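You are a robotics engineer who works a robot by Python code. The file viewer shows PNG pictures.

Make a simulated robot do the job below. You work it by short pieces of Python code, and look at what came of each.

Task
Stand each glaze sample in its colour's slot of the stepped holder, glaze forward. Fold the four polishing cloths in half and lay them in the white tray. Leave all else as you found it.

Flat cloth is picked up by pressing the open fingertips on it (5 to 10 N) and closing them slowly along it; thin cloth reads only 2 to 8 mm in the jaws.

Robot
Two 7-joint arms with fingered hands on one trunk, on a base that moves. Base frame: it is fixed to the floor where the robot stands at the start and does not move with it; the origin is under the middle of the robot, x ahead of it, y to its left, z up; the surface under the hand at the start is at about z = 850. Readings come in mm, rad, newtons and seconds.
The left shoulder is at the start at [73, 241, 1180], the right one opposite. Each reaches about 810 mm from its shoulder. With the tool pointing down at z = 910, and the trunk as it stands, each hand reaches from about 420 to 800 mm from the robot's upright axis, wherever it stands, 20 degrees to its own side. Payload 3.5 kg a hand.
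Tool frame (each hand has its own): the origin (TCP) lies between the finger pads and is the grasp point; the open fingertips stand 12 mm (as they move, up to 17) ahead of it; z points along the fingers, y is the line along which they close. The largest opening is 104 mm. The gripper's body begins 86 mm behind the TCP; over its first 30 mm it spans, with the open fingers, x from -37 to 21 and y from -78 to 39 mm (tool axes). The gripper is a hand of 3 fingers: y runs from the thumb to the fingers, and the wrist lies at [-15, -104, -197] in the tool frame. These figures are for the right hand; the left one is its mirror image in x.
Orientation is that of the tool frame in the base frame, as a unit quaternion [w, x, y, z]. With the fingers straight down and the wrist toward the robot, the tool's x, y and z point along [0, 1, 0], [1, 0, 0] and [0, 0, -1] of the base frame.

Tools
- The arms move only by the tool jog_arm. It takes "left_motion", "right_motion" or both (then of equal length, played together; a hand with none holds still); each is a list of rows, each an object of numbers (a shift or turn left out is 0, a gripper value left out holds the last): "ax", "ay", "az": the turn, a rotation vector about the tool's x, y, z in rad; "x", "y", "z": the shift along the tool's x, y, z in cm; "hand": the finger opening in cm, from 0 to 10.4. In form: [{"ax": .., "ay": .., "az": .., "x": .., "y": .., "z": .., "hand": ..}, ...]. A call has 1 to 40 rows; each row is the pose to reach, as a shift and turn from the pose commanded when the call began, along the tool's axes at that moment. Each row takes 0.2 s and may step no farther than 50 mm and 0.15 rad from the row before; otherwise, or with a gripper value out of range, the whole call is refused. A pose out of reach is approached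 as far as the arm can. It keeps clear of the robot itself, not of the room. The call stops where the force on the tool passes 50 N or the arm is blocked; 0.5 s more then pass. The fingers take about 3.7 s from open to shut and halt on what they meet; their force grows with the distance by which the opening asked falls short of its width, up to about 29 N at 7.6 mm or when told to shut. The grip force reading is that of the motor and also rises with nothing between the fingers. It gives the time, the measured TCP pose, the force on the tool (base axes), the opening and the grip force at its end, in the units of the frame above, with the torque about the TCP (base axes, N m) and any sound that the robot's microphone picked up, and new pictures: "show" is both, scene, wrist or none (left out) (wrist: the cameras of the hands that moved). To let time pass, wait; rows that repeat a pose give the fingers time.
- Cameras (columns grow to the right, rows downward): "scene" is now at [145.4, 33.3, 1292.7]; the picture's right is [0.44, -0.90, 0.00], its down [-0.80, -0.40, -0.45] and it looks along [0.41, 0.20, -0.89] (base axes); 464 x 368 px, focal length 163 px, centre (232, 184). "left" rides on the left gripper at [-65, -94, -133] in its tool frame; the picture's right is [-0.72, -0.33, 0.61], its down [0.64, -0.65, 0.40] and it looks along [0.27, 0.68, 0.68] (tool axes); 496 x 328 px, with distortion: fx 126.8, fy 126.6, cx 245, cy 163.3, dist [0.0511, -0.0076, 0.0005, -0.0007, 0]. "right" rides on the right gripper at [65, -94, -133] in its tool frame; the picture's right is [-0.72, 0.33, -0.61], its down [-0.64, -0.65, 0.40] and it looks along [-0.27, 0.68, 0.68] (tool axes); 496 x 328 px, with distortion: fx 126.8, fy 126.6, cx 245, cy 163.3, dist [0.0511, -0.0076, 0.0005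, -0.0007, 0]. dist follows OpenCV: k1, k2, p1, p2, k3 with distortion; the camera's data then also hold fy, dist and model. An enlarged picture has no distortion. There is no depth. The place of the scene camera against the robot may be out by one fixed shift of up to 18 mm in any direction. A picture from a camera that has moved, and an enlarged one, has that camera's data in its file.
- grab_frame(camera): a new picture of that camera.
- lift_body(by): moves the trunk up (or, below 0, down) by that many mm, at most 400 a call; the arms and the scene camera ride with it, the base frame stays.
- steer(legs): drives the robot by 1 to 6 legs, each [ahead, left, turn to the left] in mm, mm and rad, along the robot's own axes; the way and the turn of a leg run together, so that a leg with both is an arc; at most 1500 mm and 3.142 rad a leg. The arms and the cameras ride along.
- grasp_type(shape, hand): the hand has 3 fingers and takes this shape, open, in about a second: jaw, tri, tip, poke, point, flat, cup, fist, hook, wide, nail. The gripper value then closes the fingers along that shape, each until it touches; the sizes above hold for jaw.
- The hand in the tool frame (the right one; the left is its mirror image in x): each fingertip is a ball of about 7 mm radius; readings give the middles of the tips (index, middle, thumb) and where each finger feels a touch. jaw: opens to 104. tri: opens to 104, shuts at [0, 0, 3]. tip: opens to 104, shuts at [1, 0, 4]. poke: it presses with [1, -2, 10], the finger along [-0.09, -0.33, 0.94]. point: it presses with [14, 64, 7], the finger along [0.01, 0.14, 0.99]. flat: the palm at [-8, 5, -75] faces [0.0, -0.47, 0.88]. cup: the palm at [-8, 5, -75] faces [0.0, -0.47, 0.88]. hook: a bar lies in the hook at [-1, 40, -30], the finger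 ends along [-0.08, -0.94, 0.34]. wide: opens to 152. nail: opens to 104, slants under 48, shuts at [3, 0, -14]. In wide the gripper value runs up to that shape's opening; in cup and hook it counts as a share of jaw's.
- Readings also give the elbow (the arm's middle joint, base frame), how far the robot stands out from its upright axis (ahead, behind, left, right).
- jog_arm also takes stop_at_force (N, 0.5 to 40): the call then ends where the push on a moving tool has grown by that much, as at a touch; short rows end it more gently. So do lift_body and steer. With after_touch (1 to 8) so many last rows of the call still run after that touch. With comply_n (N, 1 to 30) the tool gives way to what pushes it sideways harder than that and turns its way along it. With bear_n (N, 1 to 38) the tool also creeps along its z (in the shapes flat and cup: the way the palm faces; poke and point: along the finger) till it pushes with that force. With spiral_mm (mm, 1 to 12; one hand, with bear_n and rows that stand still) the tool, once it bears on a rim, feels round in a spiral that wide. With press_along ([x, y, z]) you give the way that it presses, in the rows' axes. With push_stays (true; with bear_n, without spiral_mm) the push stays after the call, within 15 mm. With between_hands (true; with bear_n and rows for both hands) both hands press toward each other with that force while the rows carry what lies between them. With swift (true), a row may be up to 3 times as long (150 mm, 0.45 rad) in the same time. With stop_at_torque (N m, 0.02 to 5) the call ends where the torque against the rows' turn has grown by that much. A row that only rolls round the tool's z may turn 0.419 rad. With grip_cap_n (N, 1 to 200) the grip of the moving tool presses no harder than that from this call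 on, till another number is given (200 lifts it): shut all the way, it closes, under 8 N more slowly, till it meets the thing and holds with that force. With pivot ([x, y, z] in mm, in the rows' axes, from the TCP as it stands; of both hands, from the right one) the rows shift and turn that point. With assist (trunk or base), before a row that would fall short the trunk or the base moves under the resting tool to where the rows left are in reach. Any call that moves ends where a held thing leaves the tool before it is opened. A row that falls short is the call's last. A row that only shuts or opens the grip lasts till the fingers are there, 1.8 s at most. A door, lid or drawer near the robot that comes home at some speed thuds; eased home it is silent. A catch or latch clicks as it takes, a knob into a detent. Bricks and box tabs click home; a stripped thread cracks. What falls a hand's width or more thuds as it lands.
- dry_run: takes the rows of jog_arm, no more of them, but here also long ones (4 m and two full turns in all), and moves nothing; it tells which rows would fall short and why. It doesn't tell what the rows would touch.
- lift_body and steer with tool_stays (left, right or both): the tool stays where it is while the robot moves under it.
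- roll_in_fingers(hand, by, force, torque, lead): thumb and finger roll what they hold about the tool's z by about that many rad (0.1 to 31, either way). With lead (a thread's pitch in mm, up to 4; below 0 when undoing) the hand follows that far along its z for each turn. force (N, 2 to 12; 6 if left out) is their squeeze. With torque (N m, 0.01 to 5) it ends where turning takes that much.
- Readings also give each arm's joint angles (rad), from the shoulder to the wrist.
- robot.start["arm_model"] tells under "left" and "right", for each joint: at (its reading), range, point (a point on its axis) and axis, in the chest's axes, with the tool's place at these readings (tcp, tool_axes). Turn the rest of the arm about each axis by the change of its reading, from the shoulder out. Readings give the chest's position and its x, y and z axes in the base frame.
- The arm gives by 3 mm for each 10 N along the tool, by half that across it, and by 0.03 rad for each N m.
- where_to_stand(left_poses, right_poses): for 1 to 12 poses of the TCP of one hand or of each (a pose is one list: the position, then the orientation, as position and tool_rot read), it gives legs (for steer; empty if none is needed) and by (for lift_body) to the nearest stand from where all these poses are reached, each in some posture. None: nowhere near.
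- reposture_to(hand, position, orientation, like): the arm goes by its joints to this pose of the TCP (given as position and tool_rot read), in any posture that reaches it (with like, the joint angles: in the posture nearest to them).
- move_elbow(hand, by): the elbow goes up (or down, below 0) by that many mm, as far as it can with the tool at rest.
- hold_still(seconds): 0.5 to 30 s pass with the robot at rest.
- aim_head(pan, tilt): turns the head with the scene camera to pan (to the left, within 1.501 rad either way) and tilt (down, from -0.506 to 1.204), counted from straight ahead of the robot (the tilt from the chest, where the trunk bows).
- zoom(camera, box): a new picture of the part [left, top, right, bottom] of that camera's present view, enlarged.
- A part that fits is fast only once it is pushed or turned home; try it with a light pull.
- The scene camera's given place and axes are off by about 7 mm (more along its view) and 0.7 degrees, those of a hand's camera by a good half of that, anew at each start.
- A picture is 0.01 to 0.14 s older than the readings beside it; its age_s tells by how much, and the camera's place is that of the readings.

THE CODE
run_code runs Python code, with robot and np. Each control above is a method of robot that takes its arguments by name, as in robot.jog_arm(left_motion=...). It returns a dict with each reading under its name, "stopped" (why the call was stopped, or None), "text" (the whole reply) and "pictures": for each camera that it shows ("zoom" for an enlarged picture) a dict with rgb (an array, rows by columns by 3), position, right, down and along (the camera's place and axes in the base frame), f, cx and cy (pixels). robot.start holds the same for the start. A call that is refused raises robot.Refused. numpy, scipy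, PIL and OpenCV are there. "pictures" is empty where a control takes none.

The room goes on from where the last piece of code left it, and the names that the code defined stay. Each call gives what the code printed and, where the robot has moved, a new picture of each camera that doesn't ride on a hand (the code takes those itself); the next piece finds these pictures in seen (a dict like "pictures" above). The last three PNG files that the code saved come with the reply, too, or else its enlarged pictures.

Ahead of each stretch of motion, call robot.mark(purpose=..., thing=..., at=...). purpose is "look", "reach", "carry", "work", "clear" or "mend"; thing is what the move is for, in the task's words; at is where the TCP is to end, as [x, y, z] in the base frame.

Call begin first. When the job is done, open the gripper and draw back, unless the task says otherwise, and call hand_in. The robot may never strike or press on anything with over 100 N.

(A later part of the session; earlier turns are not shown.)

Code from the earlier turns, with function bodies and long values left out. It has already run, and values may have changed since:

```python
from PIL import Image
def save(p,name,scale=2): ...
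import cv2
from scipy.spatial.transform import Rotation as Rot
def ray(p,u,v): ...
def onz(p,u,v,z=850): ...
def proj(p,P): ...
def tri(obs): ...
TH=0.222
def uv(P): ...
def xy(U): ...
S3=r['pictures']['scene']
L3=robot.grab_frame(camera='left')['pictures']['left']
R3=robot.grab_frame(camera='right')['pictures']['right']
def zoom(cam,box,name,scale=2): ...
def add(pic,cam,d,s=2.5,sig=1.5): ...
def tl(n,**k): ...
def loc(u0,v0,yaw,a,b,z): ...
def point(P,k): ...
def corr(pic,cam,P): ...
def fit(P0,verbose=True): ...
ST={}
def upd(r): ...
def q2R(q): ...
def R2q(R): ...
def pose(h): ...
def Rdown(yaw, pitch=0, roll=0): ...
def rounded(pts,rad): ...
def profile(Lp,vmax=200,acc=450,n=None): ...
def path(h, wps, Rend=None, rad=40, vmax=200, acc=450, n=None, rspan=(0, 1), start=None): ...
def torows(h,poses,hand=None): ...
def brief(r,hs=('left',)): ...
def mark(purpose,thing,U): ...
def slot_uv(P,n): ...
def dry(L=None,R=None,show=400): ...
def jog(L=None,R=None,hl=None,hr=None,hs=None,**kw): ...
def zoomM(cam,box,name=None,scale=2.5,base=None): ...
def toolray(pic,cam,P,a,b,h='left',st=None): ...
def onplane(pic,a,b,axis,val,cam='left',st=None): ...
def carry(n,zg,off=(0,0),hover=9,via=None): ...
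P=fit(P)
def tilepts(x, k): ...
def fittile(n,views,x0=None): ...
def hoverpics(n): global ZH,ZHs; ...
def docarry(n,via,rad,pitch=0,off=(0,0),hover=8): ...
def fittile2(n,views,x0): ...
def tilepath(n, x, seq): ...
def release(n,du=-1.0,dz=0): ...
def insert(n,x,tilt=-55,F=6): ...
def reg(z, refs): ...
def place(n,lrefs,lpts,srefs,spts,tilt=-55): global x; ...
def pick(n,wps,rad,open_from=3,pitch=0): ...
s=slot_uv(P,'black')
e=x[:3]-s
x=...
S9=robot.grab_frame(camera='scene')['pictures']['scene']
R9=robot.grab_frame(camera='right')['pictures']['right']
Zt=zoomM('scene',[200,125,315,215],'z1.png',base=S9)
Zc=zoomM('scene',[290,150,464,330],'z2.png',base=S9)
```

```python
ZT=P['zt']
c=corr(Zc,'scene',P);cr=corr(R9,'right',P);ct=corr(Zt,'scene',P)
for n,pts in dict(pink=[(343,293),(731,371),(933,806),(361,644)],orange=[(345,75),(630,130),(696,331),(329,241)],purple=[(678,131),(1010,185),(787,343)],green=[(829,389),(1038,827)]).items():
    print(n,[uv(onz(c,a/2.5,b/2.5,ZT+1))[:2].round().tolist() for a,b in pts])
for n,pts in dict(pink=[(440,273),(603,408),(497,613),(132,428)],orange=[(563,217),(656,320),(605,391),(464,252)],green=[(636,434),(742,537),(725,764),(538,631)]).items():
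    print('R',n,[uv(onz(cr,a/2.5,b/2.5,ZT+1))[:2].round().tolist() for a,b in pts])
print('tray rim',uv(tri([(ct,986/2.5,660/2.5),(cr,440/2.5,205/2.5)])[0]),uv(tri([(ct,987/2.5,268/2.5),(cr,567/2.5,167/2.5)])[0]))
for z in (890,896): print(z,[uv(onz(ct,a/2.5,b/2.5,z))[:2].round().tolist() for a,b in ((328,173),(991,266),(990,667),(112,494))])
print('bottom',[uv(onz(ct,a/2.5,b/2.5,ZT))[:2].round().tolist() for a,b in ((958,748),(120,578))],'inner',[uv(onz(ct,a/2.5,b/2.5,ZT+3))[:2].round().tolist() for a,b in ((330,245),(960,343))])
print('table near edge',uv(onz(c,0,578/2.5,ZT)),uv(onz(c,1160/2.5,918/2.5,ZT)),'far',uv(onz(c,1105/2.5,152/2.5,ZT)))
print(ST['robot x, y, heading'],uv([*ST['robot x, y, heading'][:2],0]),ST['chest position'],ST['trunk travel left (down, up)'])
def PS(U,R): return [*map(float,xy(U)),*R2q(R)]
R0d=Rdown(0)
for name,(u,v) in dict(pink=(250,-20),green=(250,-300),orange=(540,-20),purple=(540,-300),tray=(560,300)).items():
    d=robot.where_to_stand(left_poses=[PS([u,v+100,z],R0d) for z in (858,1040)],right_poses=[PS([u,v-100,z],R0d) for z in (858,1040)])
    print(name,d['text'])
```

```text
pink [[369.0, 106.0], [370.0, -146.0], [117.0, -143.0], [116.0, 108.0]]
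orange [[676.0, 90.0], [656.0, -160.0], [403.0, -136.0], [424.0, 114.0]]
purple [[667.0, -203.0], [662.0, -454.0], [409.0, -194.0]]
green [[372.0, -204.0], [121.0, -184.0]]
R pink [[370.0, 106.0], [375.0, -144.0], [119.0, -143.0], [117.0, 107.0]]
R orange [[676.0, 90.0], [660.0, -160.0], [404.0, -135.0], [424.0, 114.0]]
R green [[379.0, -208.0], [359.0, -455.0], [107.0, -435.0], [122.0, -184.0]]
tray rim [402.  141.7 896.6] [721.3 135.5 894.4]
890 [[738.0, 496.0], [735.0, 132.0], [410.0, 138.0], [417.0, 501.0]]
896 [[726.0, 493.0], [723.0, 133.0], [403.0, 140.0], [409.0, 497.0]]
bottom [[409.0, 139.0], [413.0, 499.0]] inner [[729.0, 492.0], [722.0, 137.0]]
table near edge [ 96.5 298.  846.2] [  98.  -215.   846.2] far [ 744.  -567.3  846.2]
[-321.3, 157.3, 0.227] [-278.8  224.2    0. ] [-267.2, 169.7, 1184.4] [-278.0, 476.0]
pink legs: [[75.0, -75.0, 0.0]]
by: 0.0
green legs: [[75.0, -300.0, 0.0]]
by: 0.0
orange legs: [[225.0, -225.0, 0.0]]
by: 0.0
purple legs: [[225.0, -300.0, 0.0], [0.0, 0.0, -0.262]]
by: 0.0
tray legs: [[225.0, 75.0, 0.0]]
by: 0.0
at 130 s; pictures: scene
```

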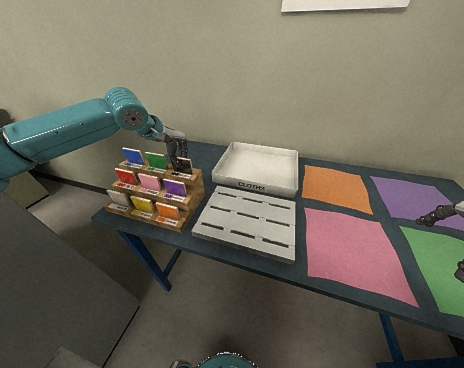

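```python
bu,bv,_=uv([*ST['robot x, y, heading'][:2],0])
def test(d,c,zs=(858,1030),pitch=0,half=100):
    Rr=Rdown(0,pitch)
    L=[(xy([bu+500,bv+200,1060]),R0d),(xy([bu+d,bv+c+half,1000]),Rr)]+[(xy([bu+d,bv+c+half,z]),Rr) for z in zs]
    R=[(xy([bu+470,bv-250,1020]),R0d),(xy([bu+d,bv+c-half,1000]),Rr)]+[(xy([bu+d,bv+c-half,z]),Rr) for z in zs]
    t=robot.dry_run(left_motion=torows('left',L),right_motion=torows('right',R))['text']
    return 'ok' if 'every row is in reach' in t else ' | '.join(l[:135] for l in t.split('\n') if 'short' in l)
for c in (0,-150,150):
    for d in (300,350,400,450,550,620,680,730):
        print(c,d,test(d,c))
for d in (600,680,730,780): print('pitch',d,test(d,0,pitch=-0.3))
```

```text
0 300 left hand would fall short: row 2, 3, 4 (row 2: joint 4 at its end (1 is at the shoulder); short by 112.0 mm and 0.0 rad; the last pose | right hand would fall short: row 2, 3, 4 (row 2: joint 4 at its end (1 is at the shoulder); short by 149.0 mm and 0.0 rad; the last pos
0 350 left hand would fall short: row 2, 3, 4 (row 2: joint 4 at its end (1 is at the shoulder); short by 49.0 mm and 0.0 rad; the last pose  | right hand would fall short: row 2, 3, 4 (row 2: joint 4 at its end (1 is at the shoulder); short by 91.0 mm and 0.0 rad; the last pose
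0 400 ok
0 450 ok
0 550 ok
0 620 ok
0 680 ok
0 730 ok
-150 300 left hand would fall short: row 2, 3, 4 (row 2: the arm would meet the robot's body; short by 23.0 mm and 0.0 rad; another posture of t | right hand would fall short: row 2, 3, 4 (row 2: joint 4 at its end (1 is at the shoulder); short by 112.0 mm and 0.0 rad; the last pos
-150 350 right hand would fall short: row 2, 3, 4 (row 2: joint 4 at its end (1 is at the shoulder); short by 63.0 mm and 0.0 rad; the last pose
-150 400 right hand would fall short: row 2, 3, 4 (row 2: joint 4 at its end (1 is at the shoulder); short by 14.0 mm and 0.0 rad; the last pose
-150 450 ok
-150 550 ok
-150 620 ok
-150 680 ok
-150 730 left hand would fall short: row 2, 3, 4 (row 2: the arm is stretched; short by 36.0 mm and 0.0 rad; no clear posture reaches the last p
150 300 left hand would fall short: row 2, 3, 4 (row 2: joint 4 at its end (1 is at the shoulder); short by 118.0 mm and 0.0 rad; the last pose | right hand would fall short: row 2, 3, 4 (row 2: the arm would meet the robot's body; short by 28.0 mm and 0.0 rad; another posture of 
150 350 left hand would fall short: row 2, 3, 4 (row 2: joint 4 at its end (1 is at the shoulder); short by 69.0 mm and 0.0 rad; the last pose 
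150 400 left hand would fall short: row 2, 3, 4 (row 2: joint 4 at its end (1 is at the shoulder); short by 16.0 mm and 0.0 rad; the last pose 
150 450 ok
150 550 ok
150 620 ok
150 680 ok
150 730 right hand would fall short: row 2, 3, 4 (row 2: the arm is stretched; short by 35.0 mm and 0.0 rad; no clear posture reaches the last 
pitch 600 ok
pitch 680 ok
pitch 730 ok
pitch 780 ok
at 130 s; pictures: scene
```

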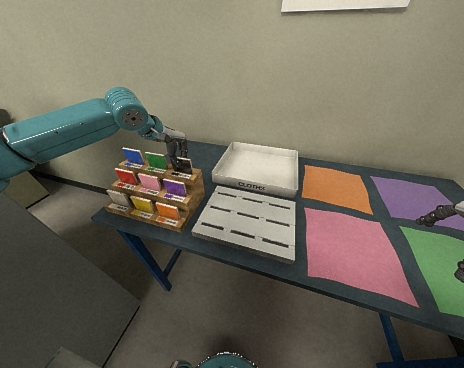

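```python
print('right leg foot',uv(onz(cr,405/2.5,742/2.5,0)))
def base_uv(): 
    b=ST['robot x, y, heading'];p=uv([b[0],b[1],0]);return np.array([p[0],p[1],b[2]-TH])
def drive(u,v,hd,**kw):
    b=base_uv();d=np.array([u,v])-b[:2];t=hd-b[2];a=-(b[2]+t/2)
    w=np.array([d[0]*np.cos(a)-d[1]*np.sin(a),d[0]*np.sin(a)+d[1]*np.cos(a)])/np.sinc(t/2/np.pi)
    r=upd(robot.steer(legs=[[float(w[0]),float(w[1]),float(t)]],**kw));brief(r,('left','right'));print('base',base_uv()[:2],round(base_uv()[2],3));return r
def carried(U,yaw,bfrom,bto):
    # where a pose must be at stand bfrom to be at U,yaw after driving to bto
    d=np.array(U[:2])-np.array(bto[:2]);a=bfrom[2]-bto[2]
    q=np.array(bfrom[:2])+[d[0]*np.cos(a)-d[1]*np.sin(a),d[0]*np.sin(a)+d[1]*np.cos(a)]
    return [q[0],q[1],U[2]],yaw+a
HALF=103
def pair(c,yaw,z,half=None):
    h=HALF if half is None else half
    e=np.array([-np.sin(yaw),np.cos(yaw)])*h
    return [c[0]+e[0],c[1]+e[1],z],[c[0]-e[0],c[1]-e[1],z]
CL=dict(pink=((244,-19),-0.005),orange=((540,-23),-0.09),purple=((535,-325),-0.025),green=((242,-321),-0.075))
SP=(-195,30,0.0)
c,yw=CL['pink'];gl,gr=pair(c,yw,935)
(tl_,yl),(tr_,yr)=carried(gl,yw,base_uv(),SP),carried(gr,yw,base_uv(),SP)
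print(tl_,tr_,yl)
release('black',du=0,dz=0)
p=uv(pose('left')[0])
Lp=path('left',[[p[0],p[1],1072],[215,400,1030],tl_],Rdown(yl),rad=[22,60],vmax=210,acc=320,rspan=(0.15,0.9))
Rp=path('right',[tr_],Rdown(yr),n=len(Lp))
d=dry(Lp,Rp)
if 'every row is in reach' in d['text']:
    mark('reach','pink polishing cloth',gl)
    r=jog(Lp,Rp,hl=[13]*3+[50]*(len(Lp)-3),hr=50,grip_cap_n=200)
    Zh=zoomM('scene',[98,140,210,235],'z1.png',base=S9)
```

```text
right leg foot [ -52.7 -391.2    0. ]
[np.float64(160.45899058295618), np.float64(280.3794590661596), 935] [np.float64(160.45899058295623), np.float64(74.3794590661596), 935] 4.336808689942018e-18
t 131.2 stopped: None
  left uvz [ 294.1  550.4 1015.9] rot(mrad) [ -9.1   4.7 111.6] F [0.7 0.6 0. ] M [-97. 114. -50.] gap 12.5 grip 0.1 elbow [ -44.2  721.4 1165. ]
   ['left_mean force: [0.74, 0.59, -0.3]', 'right_mean force: [0.03, 0.49, -0.16]', "left joints allow a turn about the tool's z of: [1.92, -2.618]"]
    every row is in reach
t 134.2 stopped: None
  left uvz [160.3 280.4 933.9] rot(mrad) [-2.2  6.9  6.6] F [ 0.6 -0.  -0.2] M [-24.  77.  20.] gap 47.1 grip 0.0 elbow [  70.   573.7 1113. ]
  right uvz [160.6  74.6 934.9] rot(mrad) [-1.6  1.2 -1.8] F [0.4 0.1 0.8] M [-41.  91.  20.] gap 49.0 grip 0.1 elbow [  18.4 -218.4 1138. ]
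   ["left joints allow a turn about the tool's z of: [4.363, -1.396]", "right joints allow a turn about the tool's z of: [5.061, -1.047]"]
at 134 s; pictures: scene, z1.png
```

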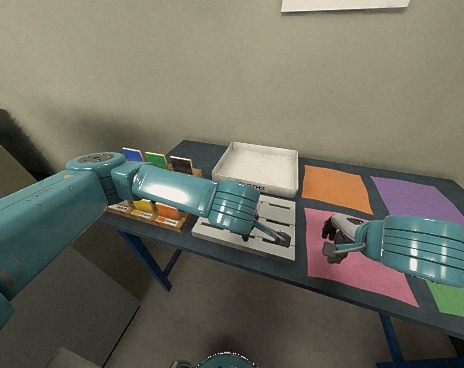

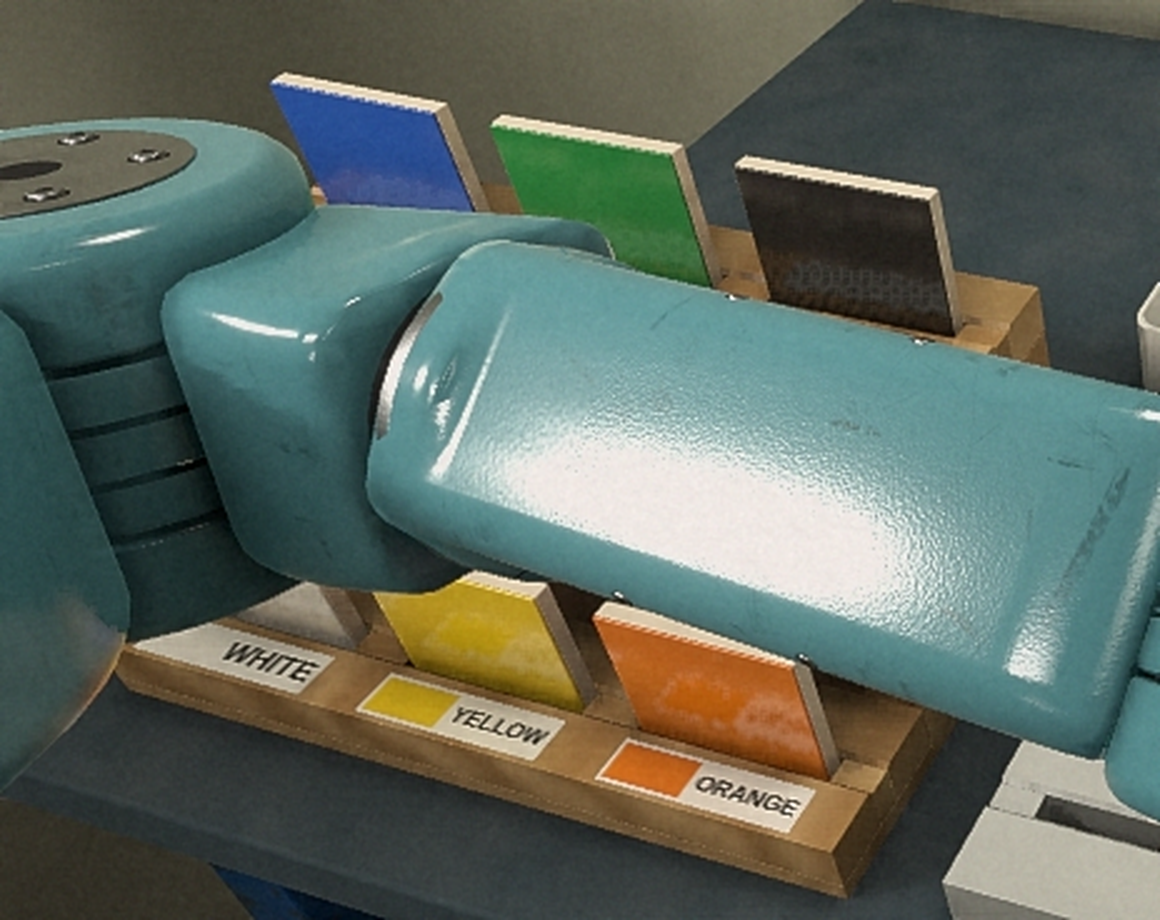

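```python
cS3=corr(S3,'scene',P);cL3=corr(L3,'left',P);cR3=corr(R3,'right',P)
X,e=tri([(cS3,422/2.5,726/2.5),(cL3,792/2.5,557/2.5)]);print('left foot',uv(X),e,uv(onz(cS3,422/2.5,726/2.5,0)))
for z in (0,100,200,400): print(z,'R9',uv(onz(cr,405/2.5,742/2.5,z)),'R3',uv(onz(cR3,517/2.5,808/2.5,z)),'S3',uv(onz(cS3,990/2.5,905/2.5,z)),uv(onz(cS3,960/2.5,790/2.5,z)))
print('base front',[uv(onz(cr,120/2.5,715/2.5,z)) for z in (150,250)],[uv(onz(cR3,250/2.5,716/2.5,z)) for z in (150,250)])
R10=robot.grab_frame(camera='right')['pictures']['right'];save(R10,'right.png',2.5)
S10=robot.grab_frame(camera='scene')['pictures']['scene'];save(S10,'scene.png',2.5)
```

```text
left foot [140.7 793.3 -23.9] [3.9, 3.9] [140.2 783.8   0. ]
0 R9 [ -52.7 -391.2    0. ] R3 [ -53.7 -394.2    0. ] S3 [ 188.1 -600.2   -0. ] [ 400.1 -617.3    0. ]
100 R9 [ -41.4 -360.1  100. ] R3 [ -40.1 -332.1  100. ] S3 [ 166. -535.  100.] [ 361.9 -550.8  100. ]
200 R9 [ -30.2 -329.   200. ] R3 [ -26.6 -270.   200. ] S3 [ 143.8 -469.8  200. ] [ 323.6 -484.3  200. ]
400 R9 [  -7.6 -266.8  400. ] R3 [   0.6 -145.8  400. ] S3 [  99.5 -339.4  400. ] [ 247.  -351.3  400. ]
base front [array([-105.6,   71.8,  150. ]), array([-87.4,  61.3, 250. ])] [array([-46.2, 272.6, 150. ]), array([-31.4, 277.5, 250. ])]
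at 134 s; pictures: right.png, scene.png
```

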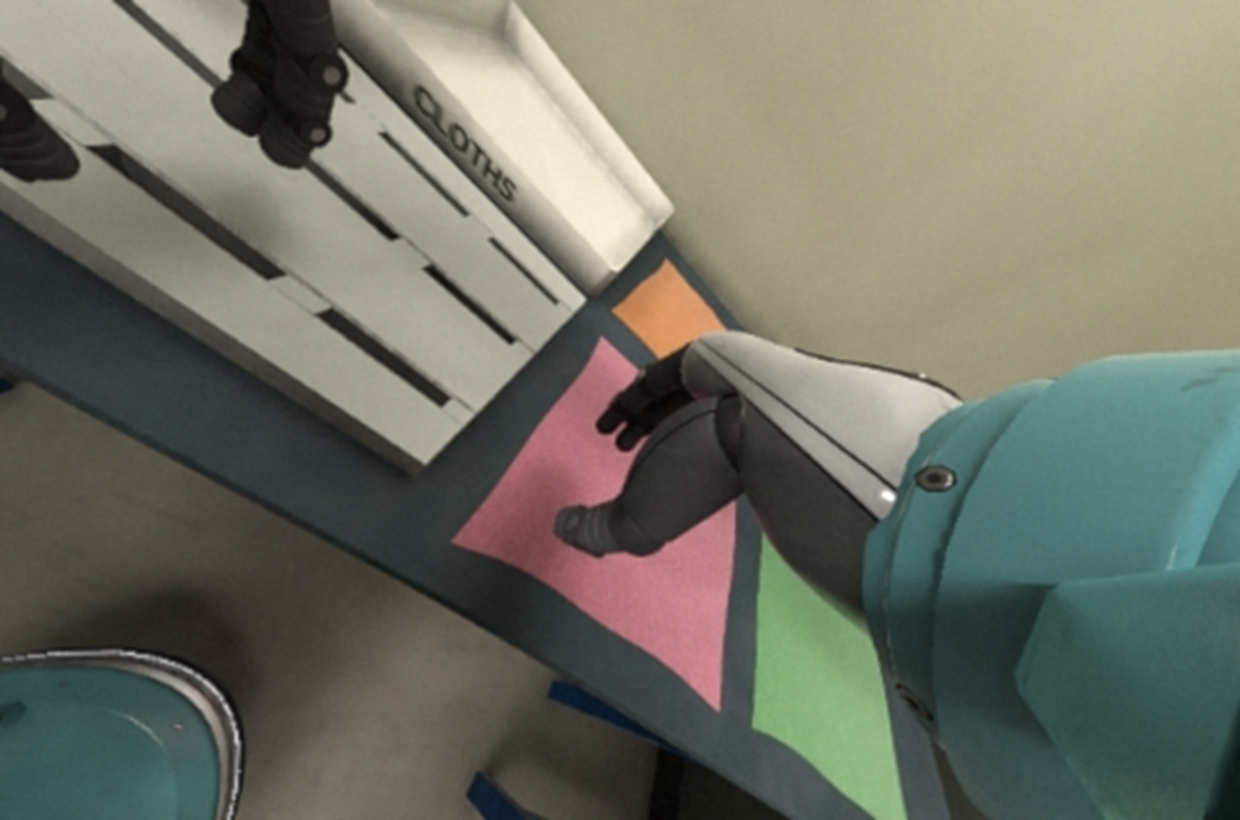

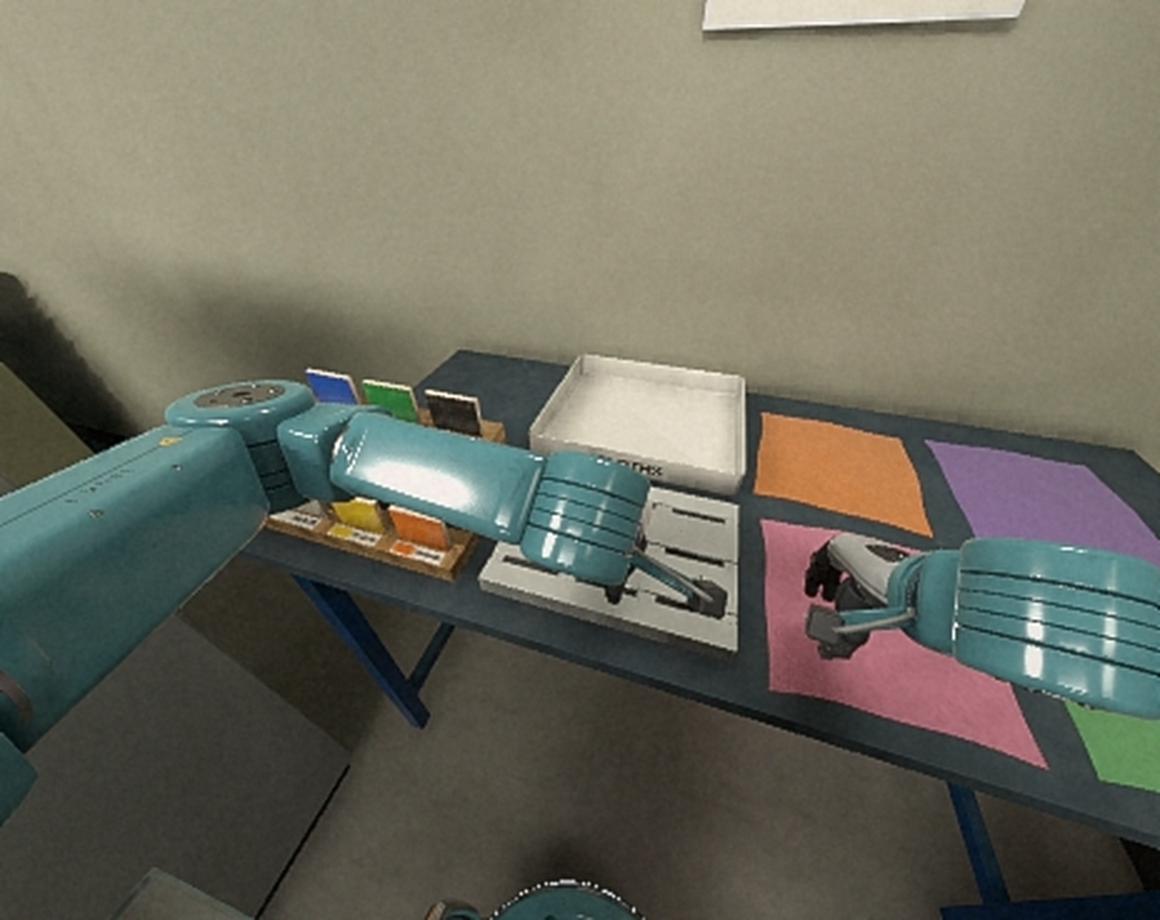

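```python
robot.mark(purpose='look',thing='free floor on the way to the polishing cloths',at=[round(float(a),1) for a in pose('right')[0]])
r=upd(robot.aim_head(pan=-1.15,tilt=0.6))
S11=r['pictures']['scene'];save(S11,'scene.png',2.5)
```

```text
at 136 s; pictures: scene, scene.png
```

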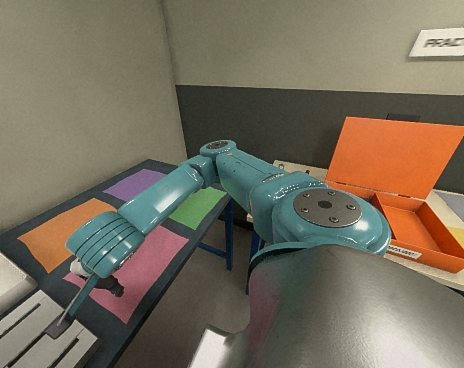

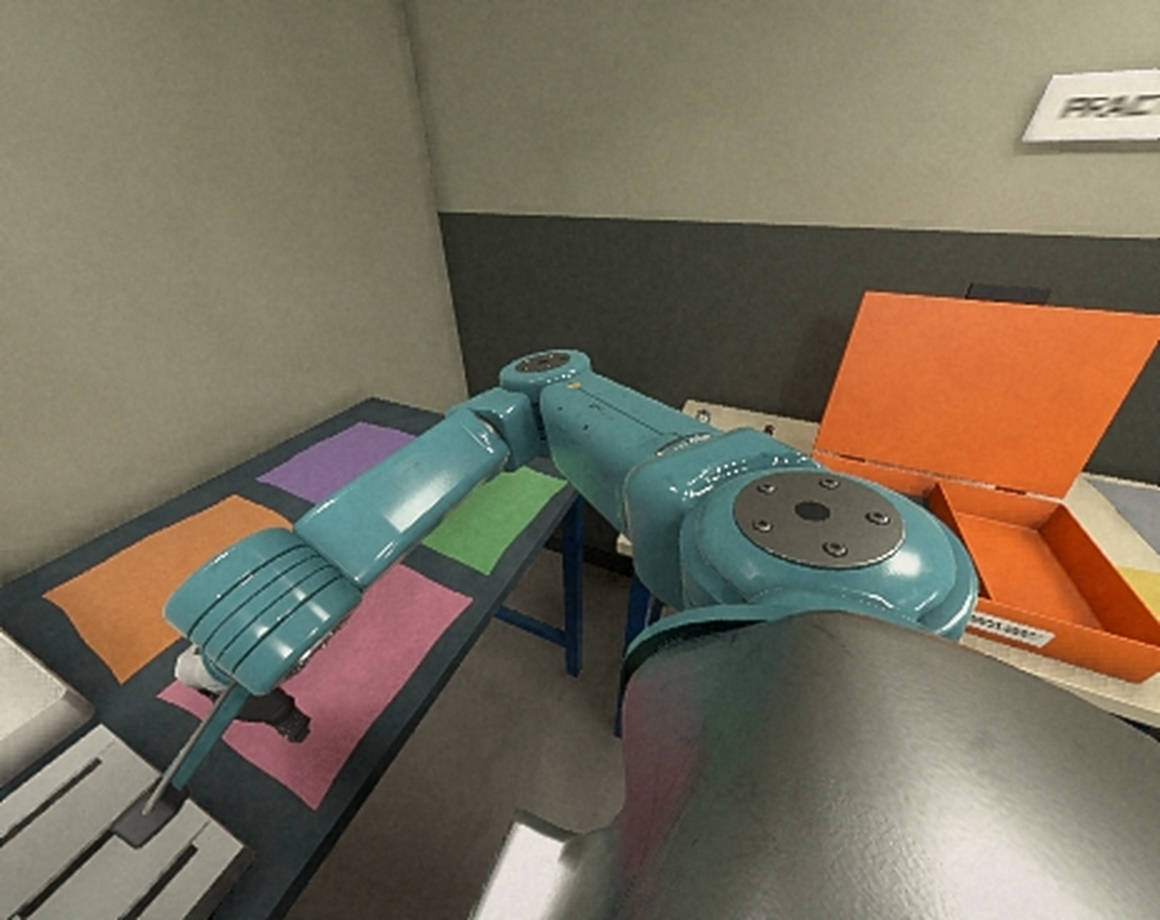

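```python
c11=corr(S11,'scene',P)
print('check green corner',uv(onz(c11,488/2.5,574/2.5,ZT)),'table leg foot',uv(onz(c11,573/2.5,676/2.5,0)),'other foot',uv(onz(c11,618/2.5,738/2.5,0)))
for z in (750,800,850,900):
    print(z,'corner',uv(onz(c11,617/2.5,540/2.5,z)),'far corner',uv(onz(c11,686/2.5,400/2.5,z)),'edge',uv(onz(c11,1160/2.5,712/2.5,z)),'box foot',uv(onz(c11,1135/2.5,682/2.5,z)))
for z in (900,940): print('hinge',z,uv(onz(c11,815/2.5,452/2.5,z)),uv(onz(c11,1062/2.5,500/2.5,z)),'front rim',uv(onz(c11,985/2.5,600/2.5,z)))
for z in (1150,1200): print('lid top',uv(onz(c11,865/2.5,293/2.5,z)))
```

```text
check green corner [ 127.  -182.8  846.2] table leg foot [ 132.4 -490.     0. ] other foot [ -58.7 -378.8    0. ]
750 corner [  -0.7 -413.   750. ] far corner [   -6.4 -1071.4   750. ] edge [-759.4 -401.5  750. ] box foot [-753.8 -441.4  750. ]
800 corner [ -13.8 -366.1  800. ] far corner [ -18.9 -967.4  800. ] edge [-706.7 -355.6  800. ] box foot [-701.7 -392.   800. ]
850 corner [ -26.9 -319.2  850. ] far corner [ -31.5 -863.5  850. ] edge [-654.1 -309.7  850. ] box foot [-649.5 -342.6  850. ]
900 corner [ -39.9 -272.3  900. ] far corner [ -44.1 -759.5  900. ] edge [-601.4 -263.7  900. ] box foot [-597.4 -293.2  900. ]
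hinge 900 [-311.8 -636.6  900. ] [-673.9 -640.2  900. ] front rim [-490.2 -355.4  900. ]
hinge 940 [-296.8 -565.   940. ] [-625.  -568.2  940. ] front rim [-458.5 -310.1  940. ]
lid top [-328.8 -820.6 1150. ]
lid top [-278.8 -552.8 1200. ]
at 136 s; pictures: none, as the robot has not moved
```

```python
mark('reach','pink polishing cloth',gl)
r=drive(*SP)
r=upd(robot.aim_head(pan=0.1,tilt=0.85))
def views(tag=''):
    global VS,VL,VR
    VS=robot.grab_frame(camera='scene')['pictures']['scene'];save(VS,'scene.png',2.5)
    VL=robot.grab_frame(camera='left')['pictures']['left'];save(VL,'left.png',2.5)
    VR=robot.grab_frame(camera='right')['pictures']['right'];save(VR,'right.png',2.5)
views()
```

```text
t 138.1 stopped: None
  left uvz [242.5  92.1 933.4] rot(mrad) [-3.4  5.3 -1.8] F [0.6 0.1 0.3] M [-22. 128. -30.] gap 47.1 grip 0.1 elbow [ 152.7  385.8 1112. ]
  right uvz [ 242.6 -114.6  934.9] rot(mrad) [-1.9  4.1  1. ] F [-0.4  0.3  0.4] M [-62. -48. -30.] gap 49.0 grip 0.0 elbow [  99.8 -407.  1138. ]
base [-191.4   40.7] 0.0
at 140 s; pictures: scene, scene.png, left.png, right.png
```

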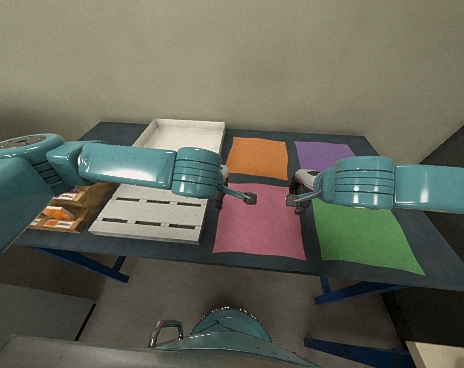

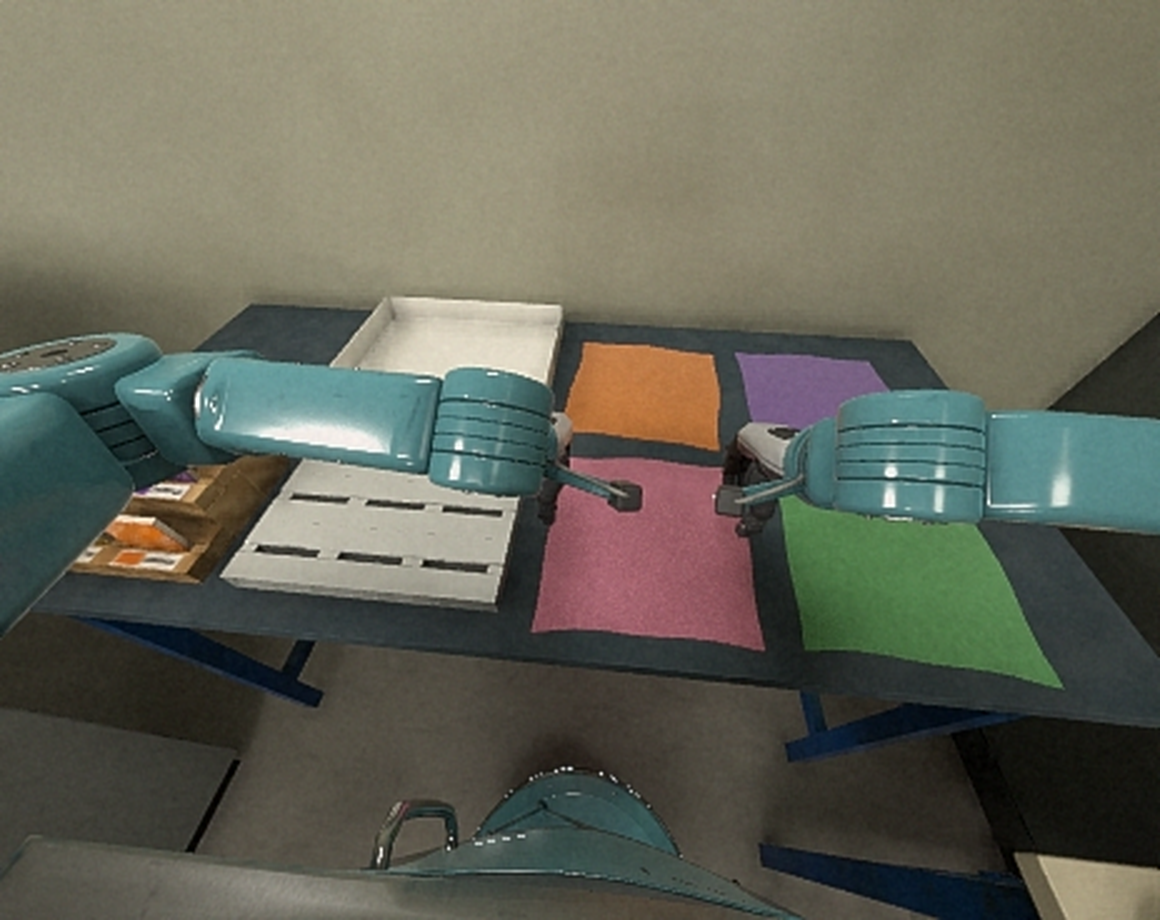

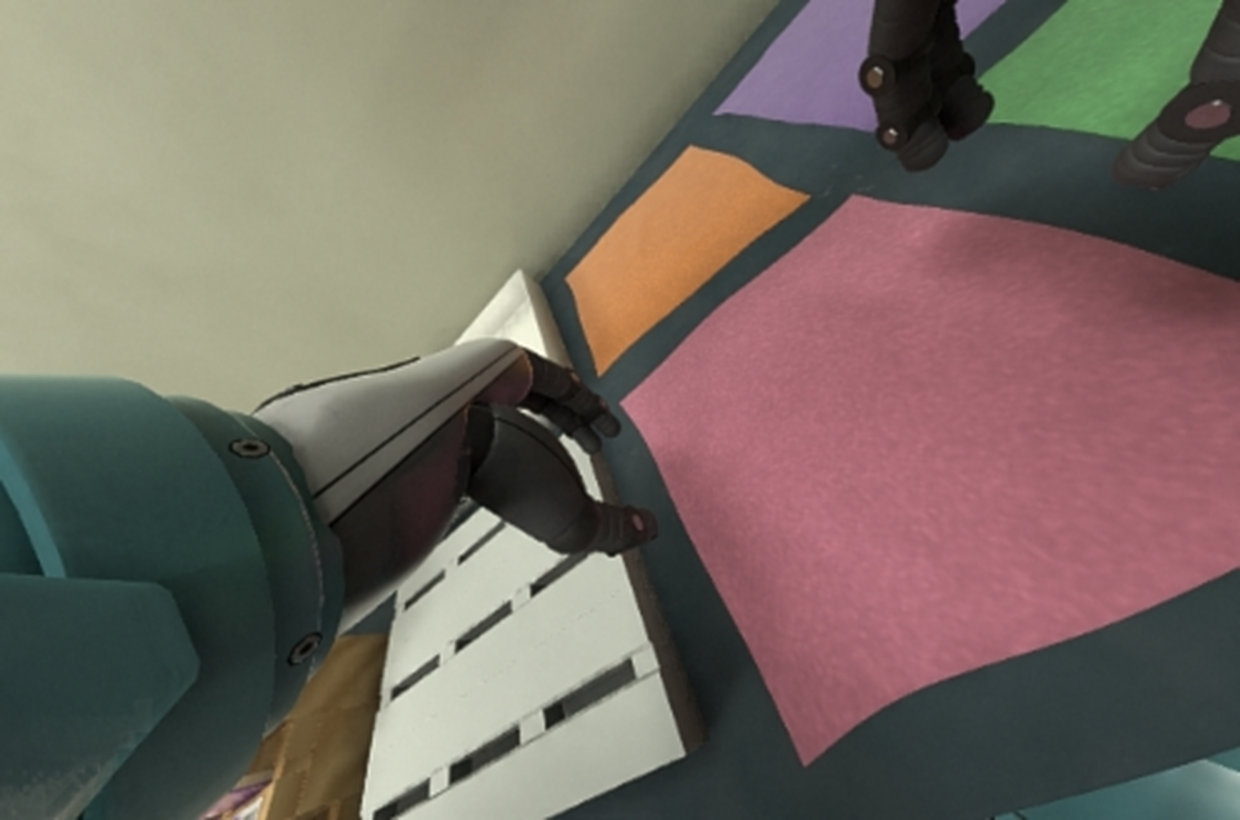

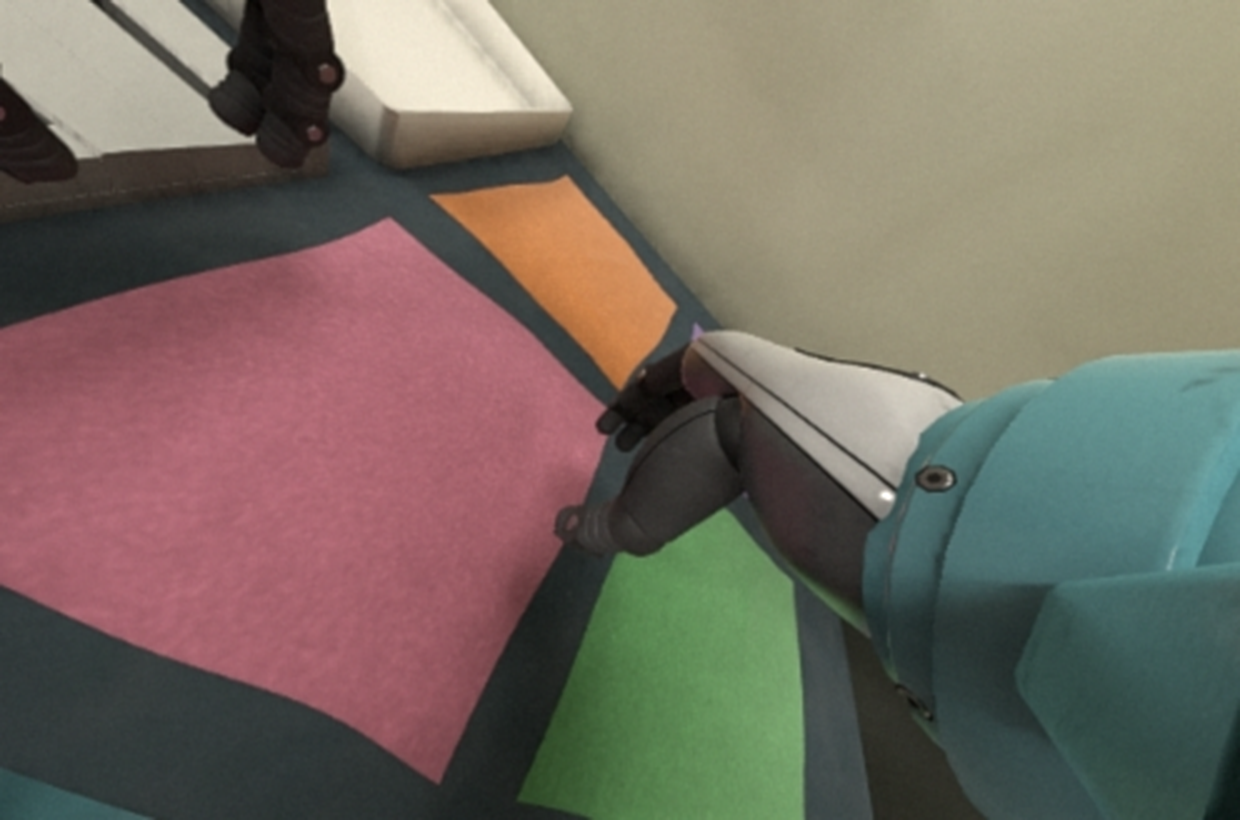

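```python
from PIL import ImageDraw
def top(pic,cam,u0,u1,v0,v1,z,k=2.0):
    c=corr(pic,cam,P)
    us=u1-(np.arange(int((u1-u0)*k))+.5)/k;vs=v1-(np.arange(int((v1-v0)*k))+.5)/k
    U,V=np.meshgrid(us,vs,indexing='ij');X=xy(np.stack([U,V,np.full_like(U,z)],-1)).reshape(-1,3)
    q=proj(c,X).reshape(*U.shape,2).astype(np.float32)-0.5
    dep=((X-c['position'])@c['along']).reshape(U.shape);rr=np.linalg.norm(X-c['position'],axis=1).reshape(U.shape)
    q[dep/rr<0.36]=-10
    return cv2.remap(np.asarray(pic['rgb']).astype(np.uint8),q[...,0],q[...,1],cv2.INTER_CUBIC)
def topviews(pics,u0,u1,v0,v1,z,name='top.png',k=1.6,step=50):
    ims=[]
    for pic,cam in pics:
        im=Image.fromarray(top(pic,cam,u0,u1,v0,v1,z,k));d=ImageDraw.Draw(im,'RGBA')
        for u in range(int(np.ceil(u0/step)*step),int(u1),step): d.line([(0,(u1-u)*k),(im.width,(u1-u)*k)],fill=(255,255,0,70));d.text((2,(u1-u)*k),str(u),fill=(255,255,0,255))
        for v in range(int(np.ceil(v0/step)*step),int(v1),step): d.line([((v1-v)*k,0),((v1-v)*k,im.height)],fill=(255,255,0,70));d.text(((v1-v)*k+2,2),str(v),fill=(255,255,0,255))
        ims.append(np.asarray(im))
    Image.fromarray(np.concatenate(ims,1)).save(name)
topviews([(VS,'scene'),(VL,'left'),(VR,'right')],90,400,-175,135,ZT+1)
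cl,cr,cs=corr(VL,'left',P),corr(VR,'right',P),corr(VS,'scene',P)
print('L',[uv(onz(cl,a/2.5,b/2.5,ZT+1))[:2].round(1).tolist() for a,b in ((620,404),(853,195),(805,767))])
print('R',[uv(onz(cr,a/2.5,b/2.5,ZT+1))[:2].round(1).tolist() for a,b in ((389,217),(441,784))])
print('S',[uv(onz(cs,a/2.5,b/2.5,ZT+1))[:2].round(1).tolist() for a,b in ((531,632),(765,650))])
print(ST['left_fingertips'],ST['right_fingertips'])
```

```text
L [[366.6, 105.9], [369.0, -142.8], [116.7, 107.8]]
R [[369.1, 106.1], [118.4, -142.9]]
S [[115.1, 108.6], [116.9, -141.2]]
[[-5.4, 32.6, 4.0], [10.3, 31.8, 3.5], [-0.8, -33.2, 2.5]] [[6.1, 32.0, 4.5], [-11.0, 32.0, 2.8], [0.0, -32.4, 2.2]]
at 140 s; pictures: top.png
```

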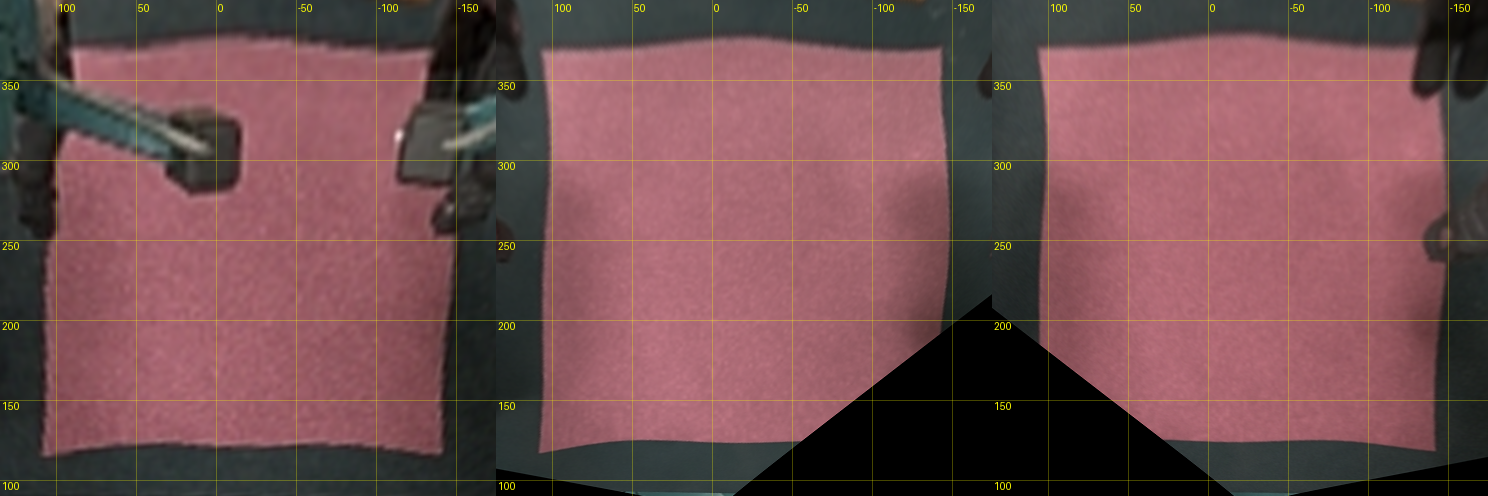

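```python
HALF=100
def two(wl,wr,Rl,Rr,**k):
    Lp=path('left',wl,Rl,**k);Rp=path('right',wr,Rr,**k)
    n=max(len(Lp),len(Rp));k['n']=n
    return path('left',wl,Rl,**k),path('right',wr,Rr,**k)
def still(h,n): return [pose(h)]*n
gl,gr=pair((242.5,-22),-0.005,862)
Rg=Rdown(-0.005,-0.03)
Lp,Rp=two([gl],[gr],Rg,Rg,vmax=120,acc=300)
mark('reach','pink polishing cloth',gl)
r=jog(Lp,Rp)
r=jog(still('left',5),still('right',5),bear_n=7)
print(r['left_fingertips'],r['right_fingertips'])
views()
```

```text
t 141.4 stopped: None
  left uvz [243.1  78.1 862.8] rot(mrad) [-24.7   4.4   6.6] F [0.4 0.1 3.5] M [  1. 184. -10.] gap 47.5 grip 0.2 elbow [ 144.5  372.3 1074. ]
  right uvz [ 242.1 -122.1  862.5] rot(mrad) [-26.9  -1.6  -0.6] F [1.1 0.9 2.4] M [-120.  242.  -20.] gap 49.0 grip 0.0 elbow [  87.  -409.2 1101. ]
   ['left_touch: [-, -, [-4.4, -37.1, 11.8]]', "left joints allow a turn about the tool's z of: [1.222, -1.396]", "right joints allow a turn about the tool's z of: [5.061, -1.047]"]
t 142.7 stopped: None
  left uvz [243.   77.6 862.5] rot(mrad) [-27.2   1.2   6.6] F [0.3 0.3 9.4] M [ 75. 424.   0.] gap 50.2 grip 0.0 elbow [ 144.5  372.3 1073. ]
  right uvz [ 242.1 -121.5  862.8] rot(mrad) [-25.6  -0.    1. ] F [1.2 1.1 4.8] M [-111.  189.  -50.] gap 49.8 grip 0.2 elbow [  88.  -409.4 1101. ]
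   ['left_mean force: [0.26, 0.07, 6.51]', 'left_touch: [-, -, [-2.9, -37.0, 11.9]]', 'right_mean force: [0.64, 1.05, 6.42]', "left joints allow a turn about the tool's z of: [1.222, -1.396]", "right joints allow a turn about the tool's z of: [5.061, -1.047]"]
[[-5.4, 32.6, 4.0], [10.3, 31.8, 3.5], [0.1, -32.6, 3.6]] [[6.1, 32.0, 4.5], [-11.0, 32.0, 2.8], [0.0, -32.4, 2.2]]
at 143 s; pictures: scene, scene.png, left.png, right.png
```

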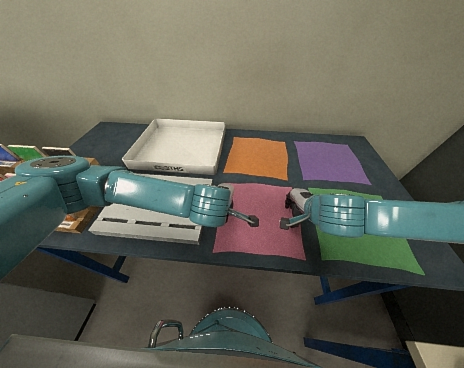

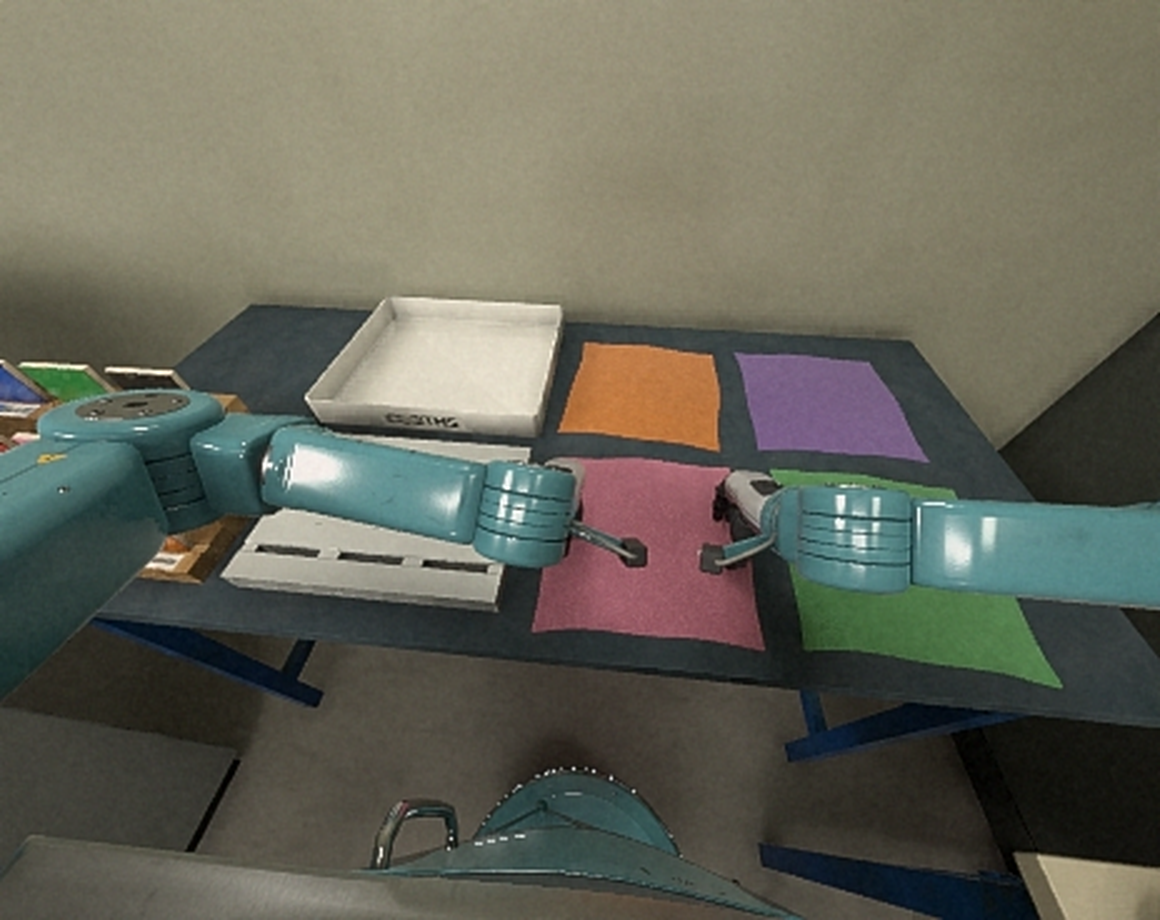

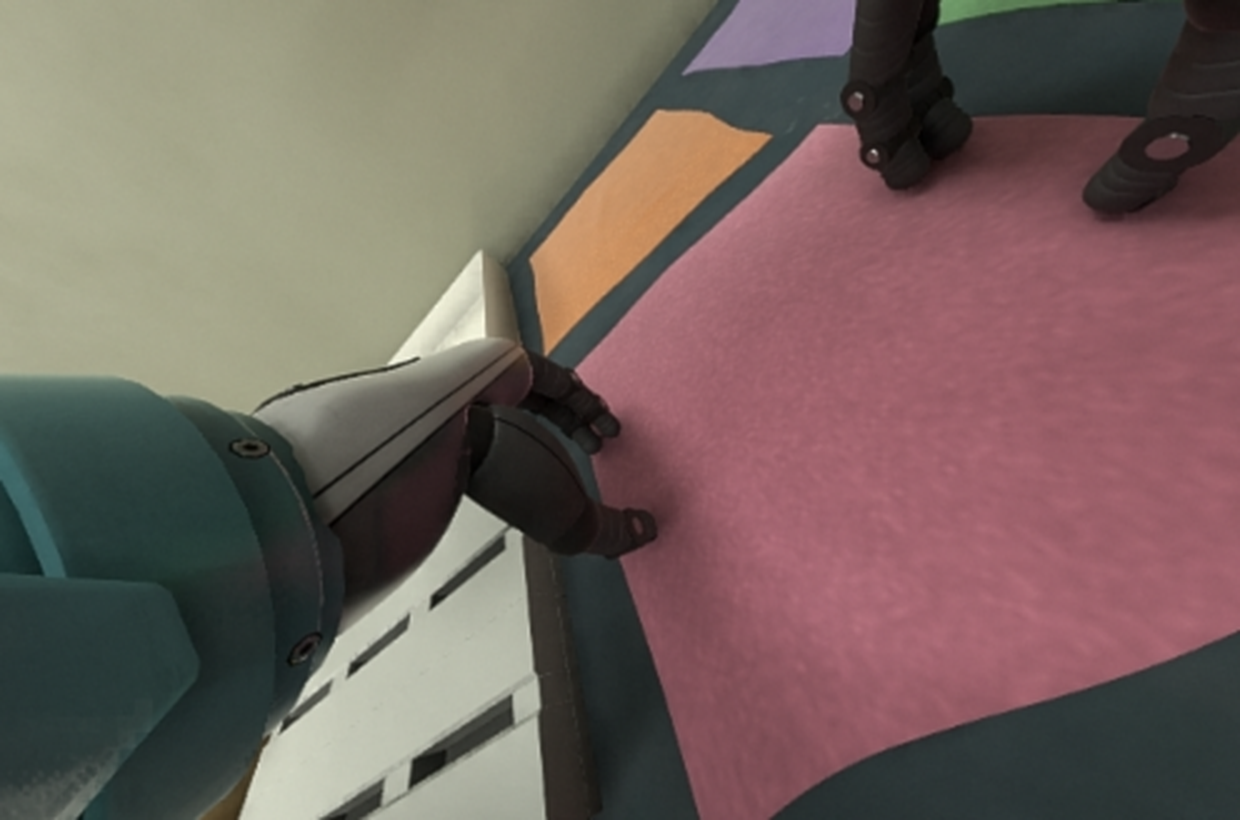

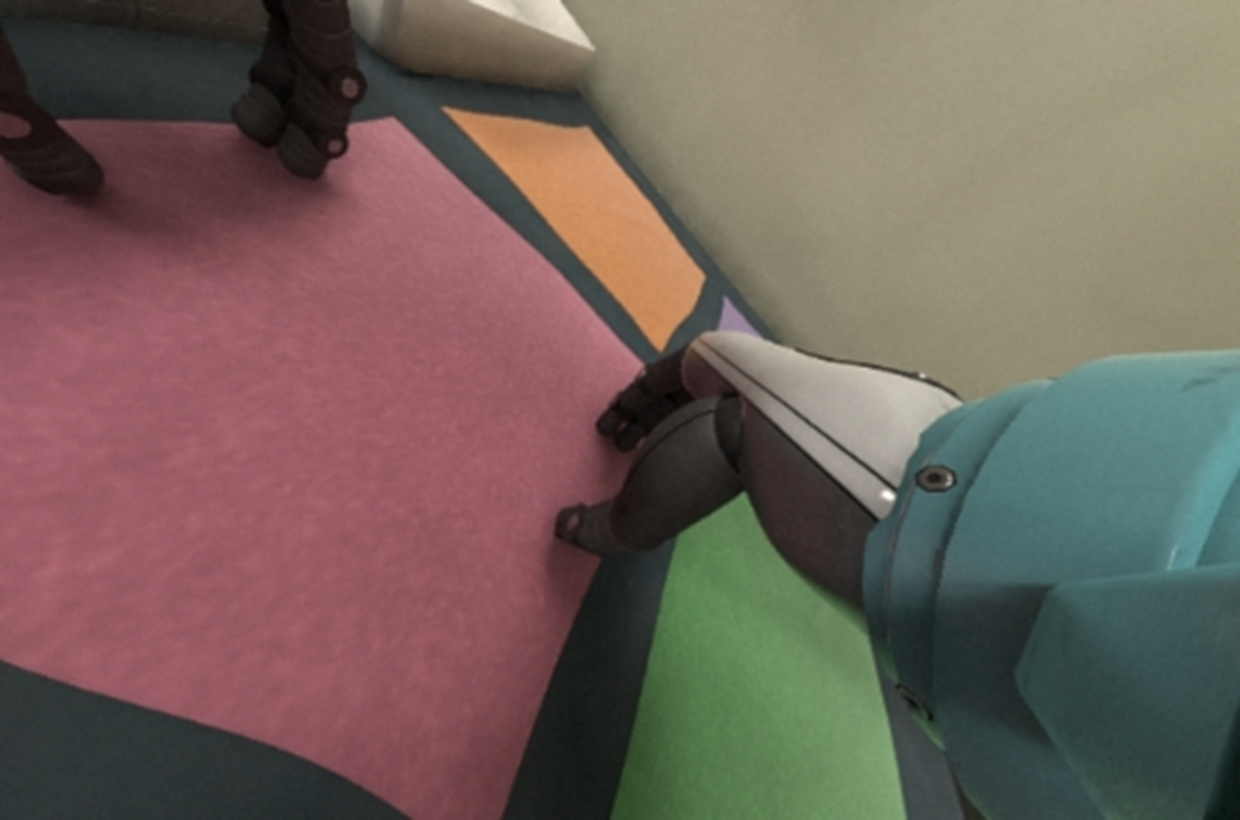

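```python
def rock(h,da,n,pivot=(0,-37,12)):
    p,R=pose(h);pv=np.array(pivot,float);out=[]
    for i in range(n):
        f=min(1,(i+1)/2);Rn=R*Rot.from_rotvec([da*f,0,0]);out.append((p+R.apply(pv)-Rn.apply(pv),Rn))
    return out
mark('work','pink polishing cloth',gl)
r=jog(rock('left',0.038,4),rock('right',0.038,4),bear_n=7)
```

```text
t 144.0 stopped: None
  left uvz [243.9  78.2 861.8] rot(mrad) [5.6 0.6 6.6] F [0.2 1.5 6. ] M [-16.  65.   0.] gap 50.5 grip 0.0 elbow [ 144.7  373.3 1074. ]
  right uvz [ 243.4 -121.8  861.8] rot(mrad) [ 1.6 -1.2  2.2] F [ 0.2 -0.   7.2] M [-81. -43. -30.] gap 49.8 grip 0.1 elbow [  89.4 -407.7 1103. ]
   ['left_mean force: [0.05, 1.43, 6.87]', 'right_mean force: [0.61, 0.15, 6.64]', "left joints allow a turn about the tool's z of: [4.189, -1.571]", "right joints allow a turn about the tool's z of: [5.061, -1.047]"]
at 144 s; pictures: scene
```

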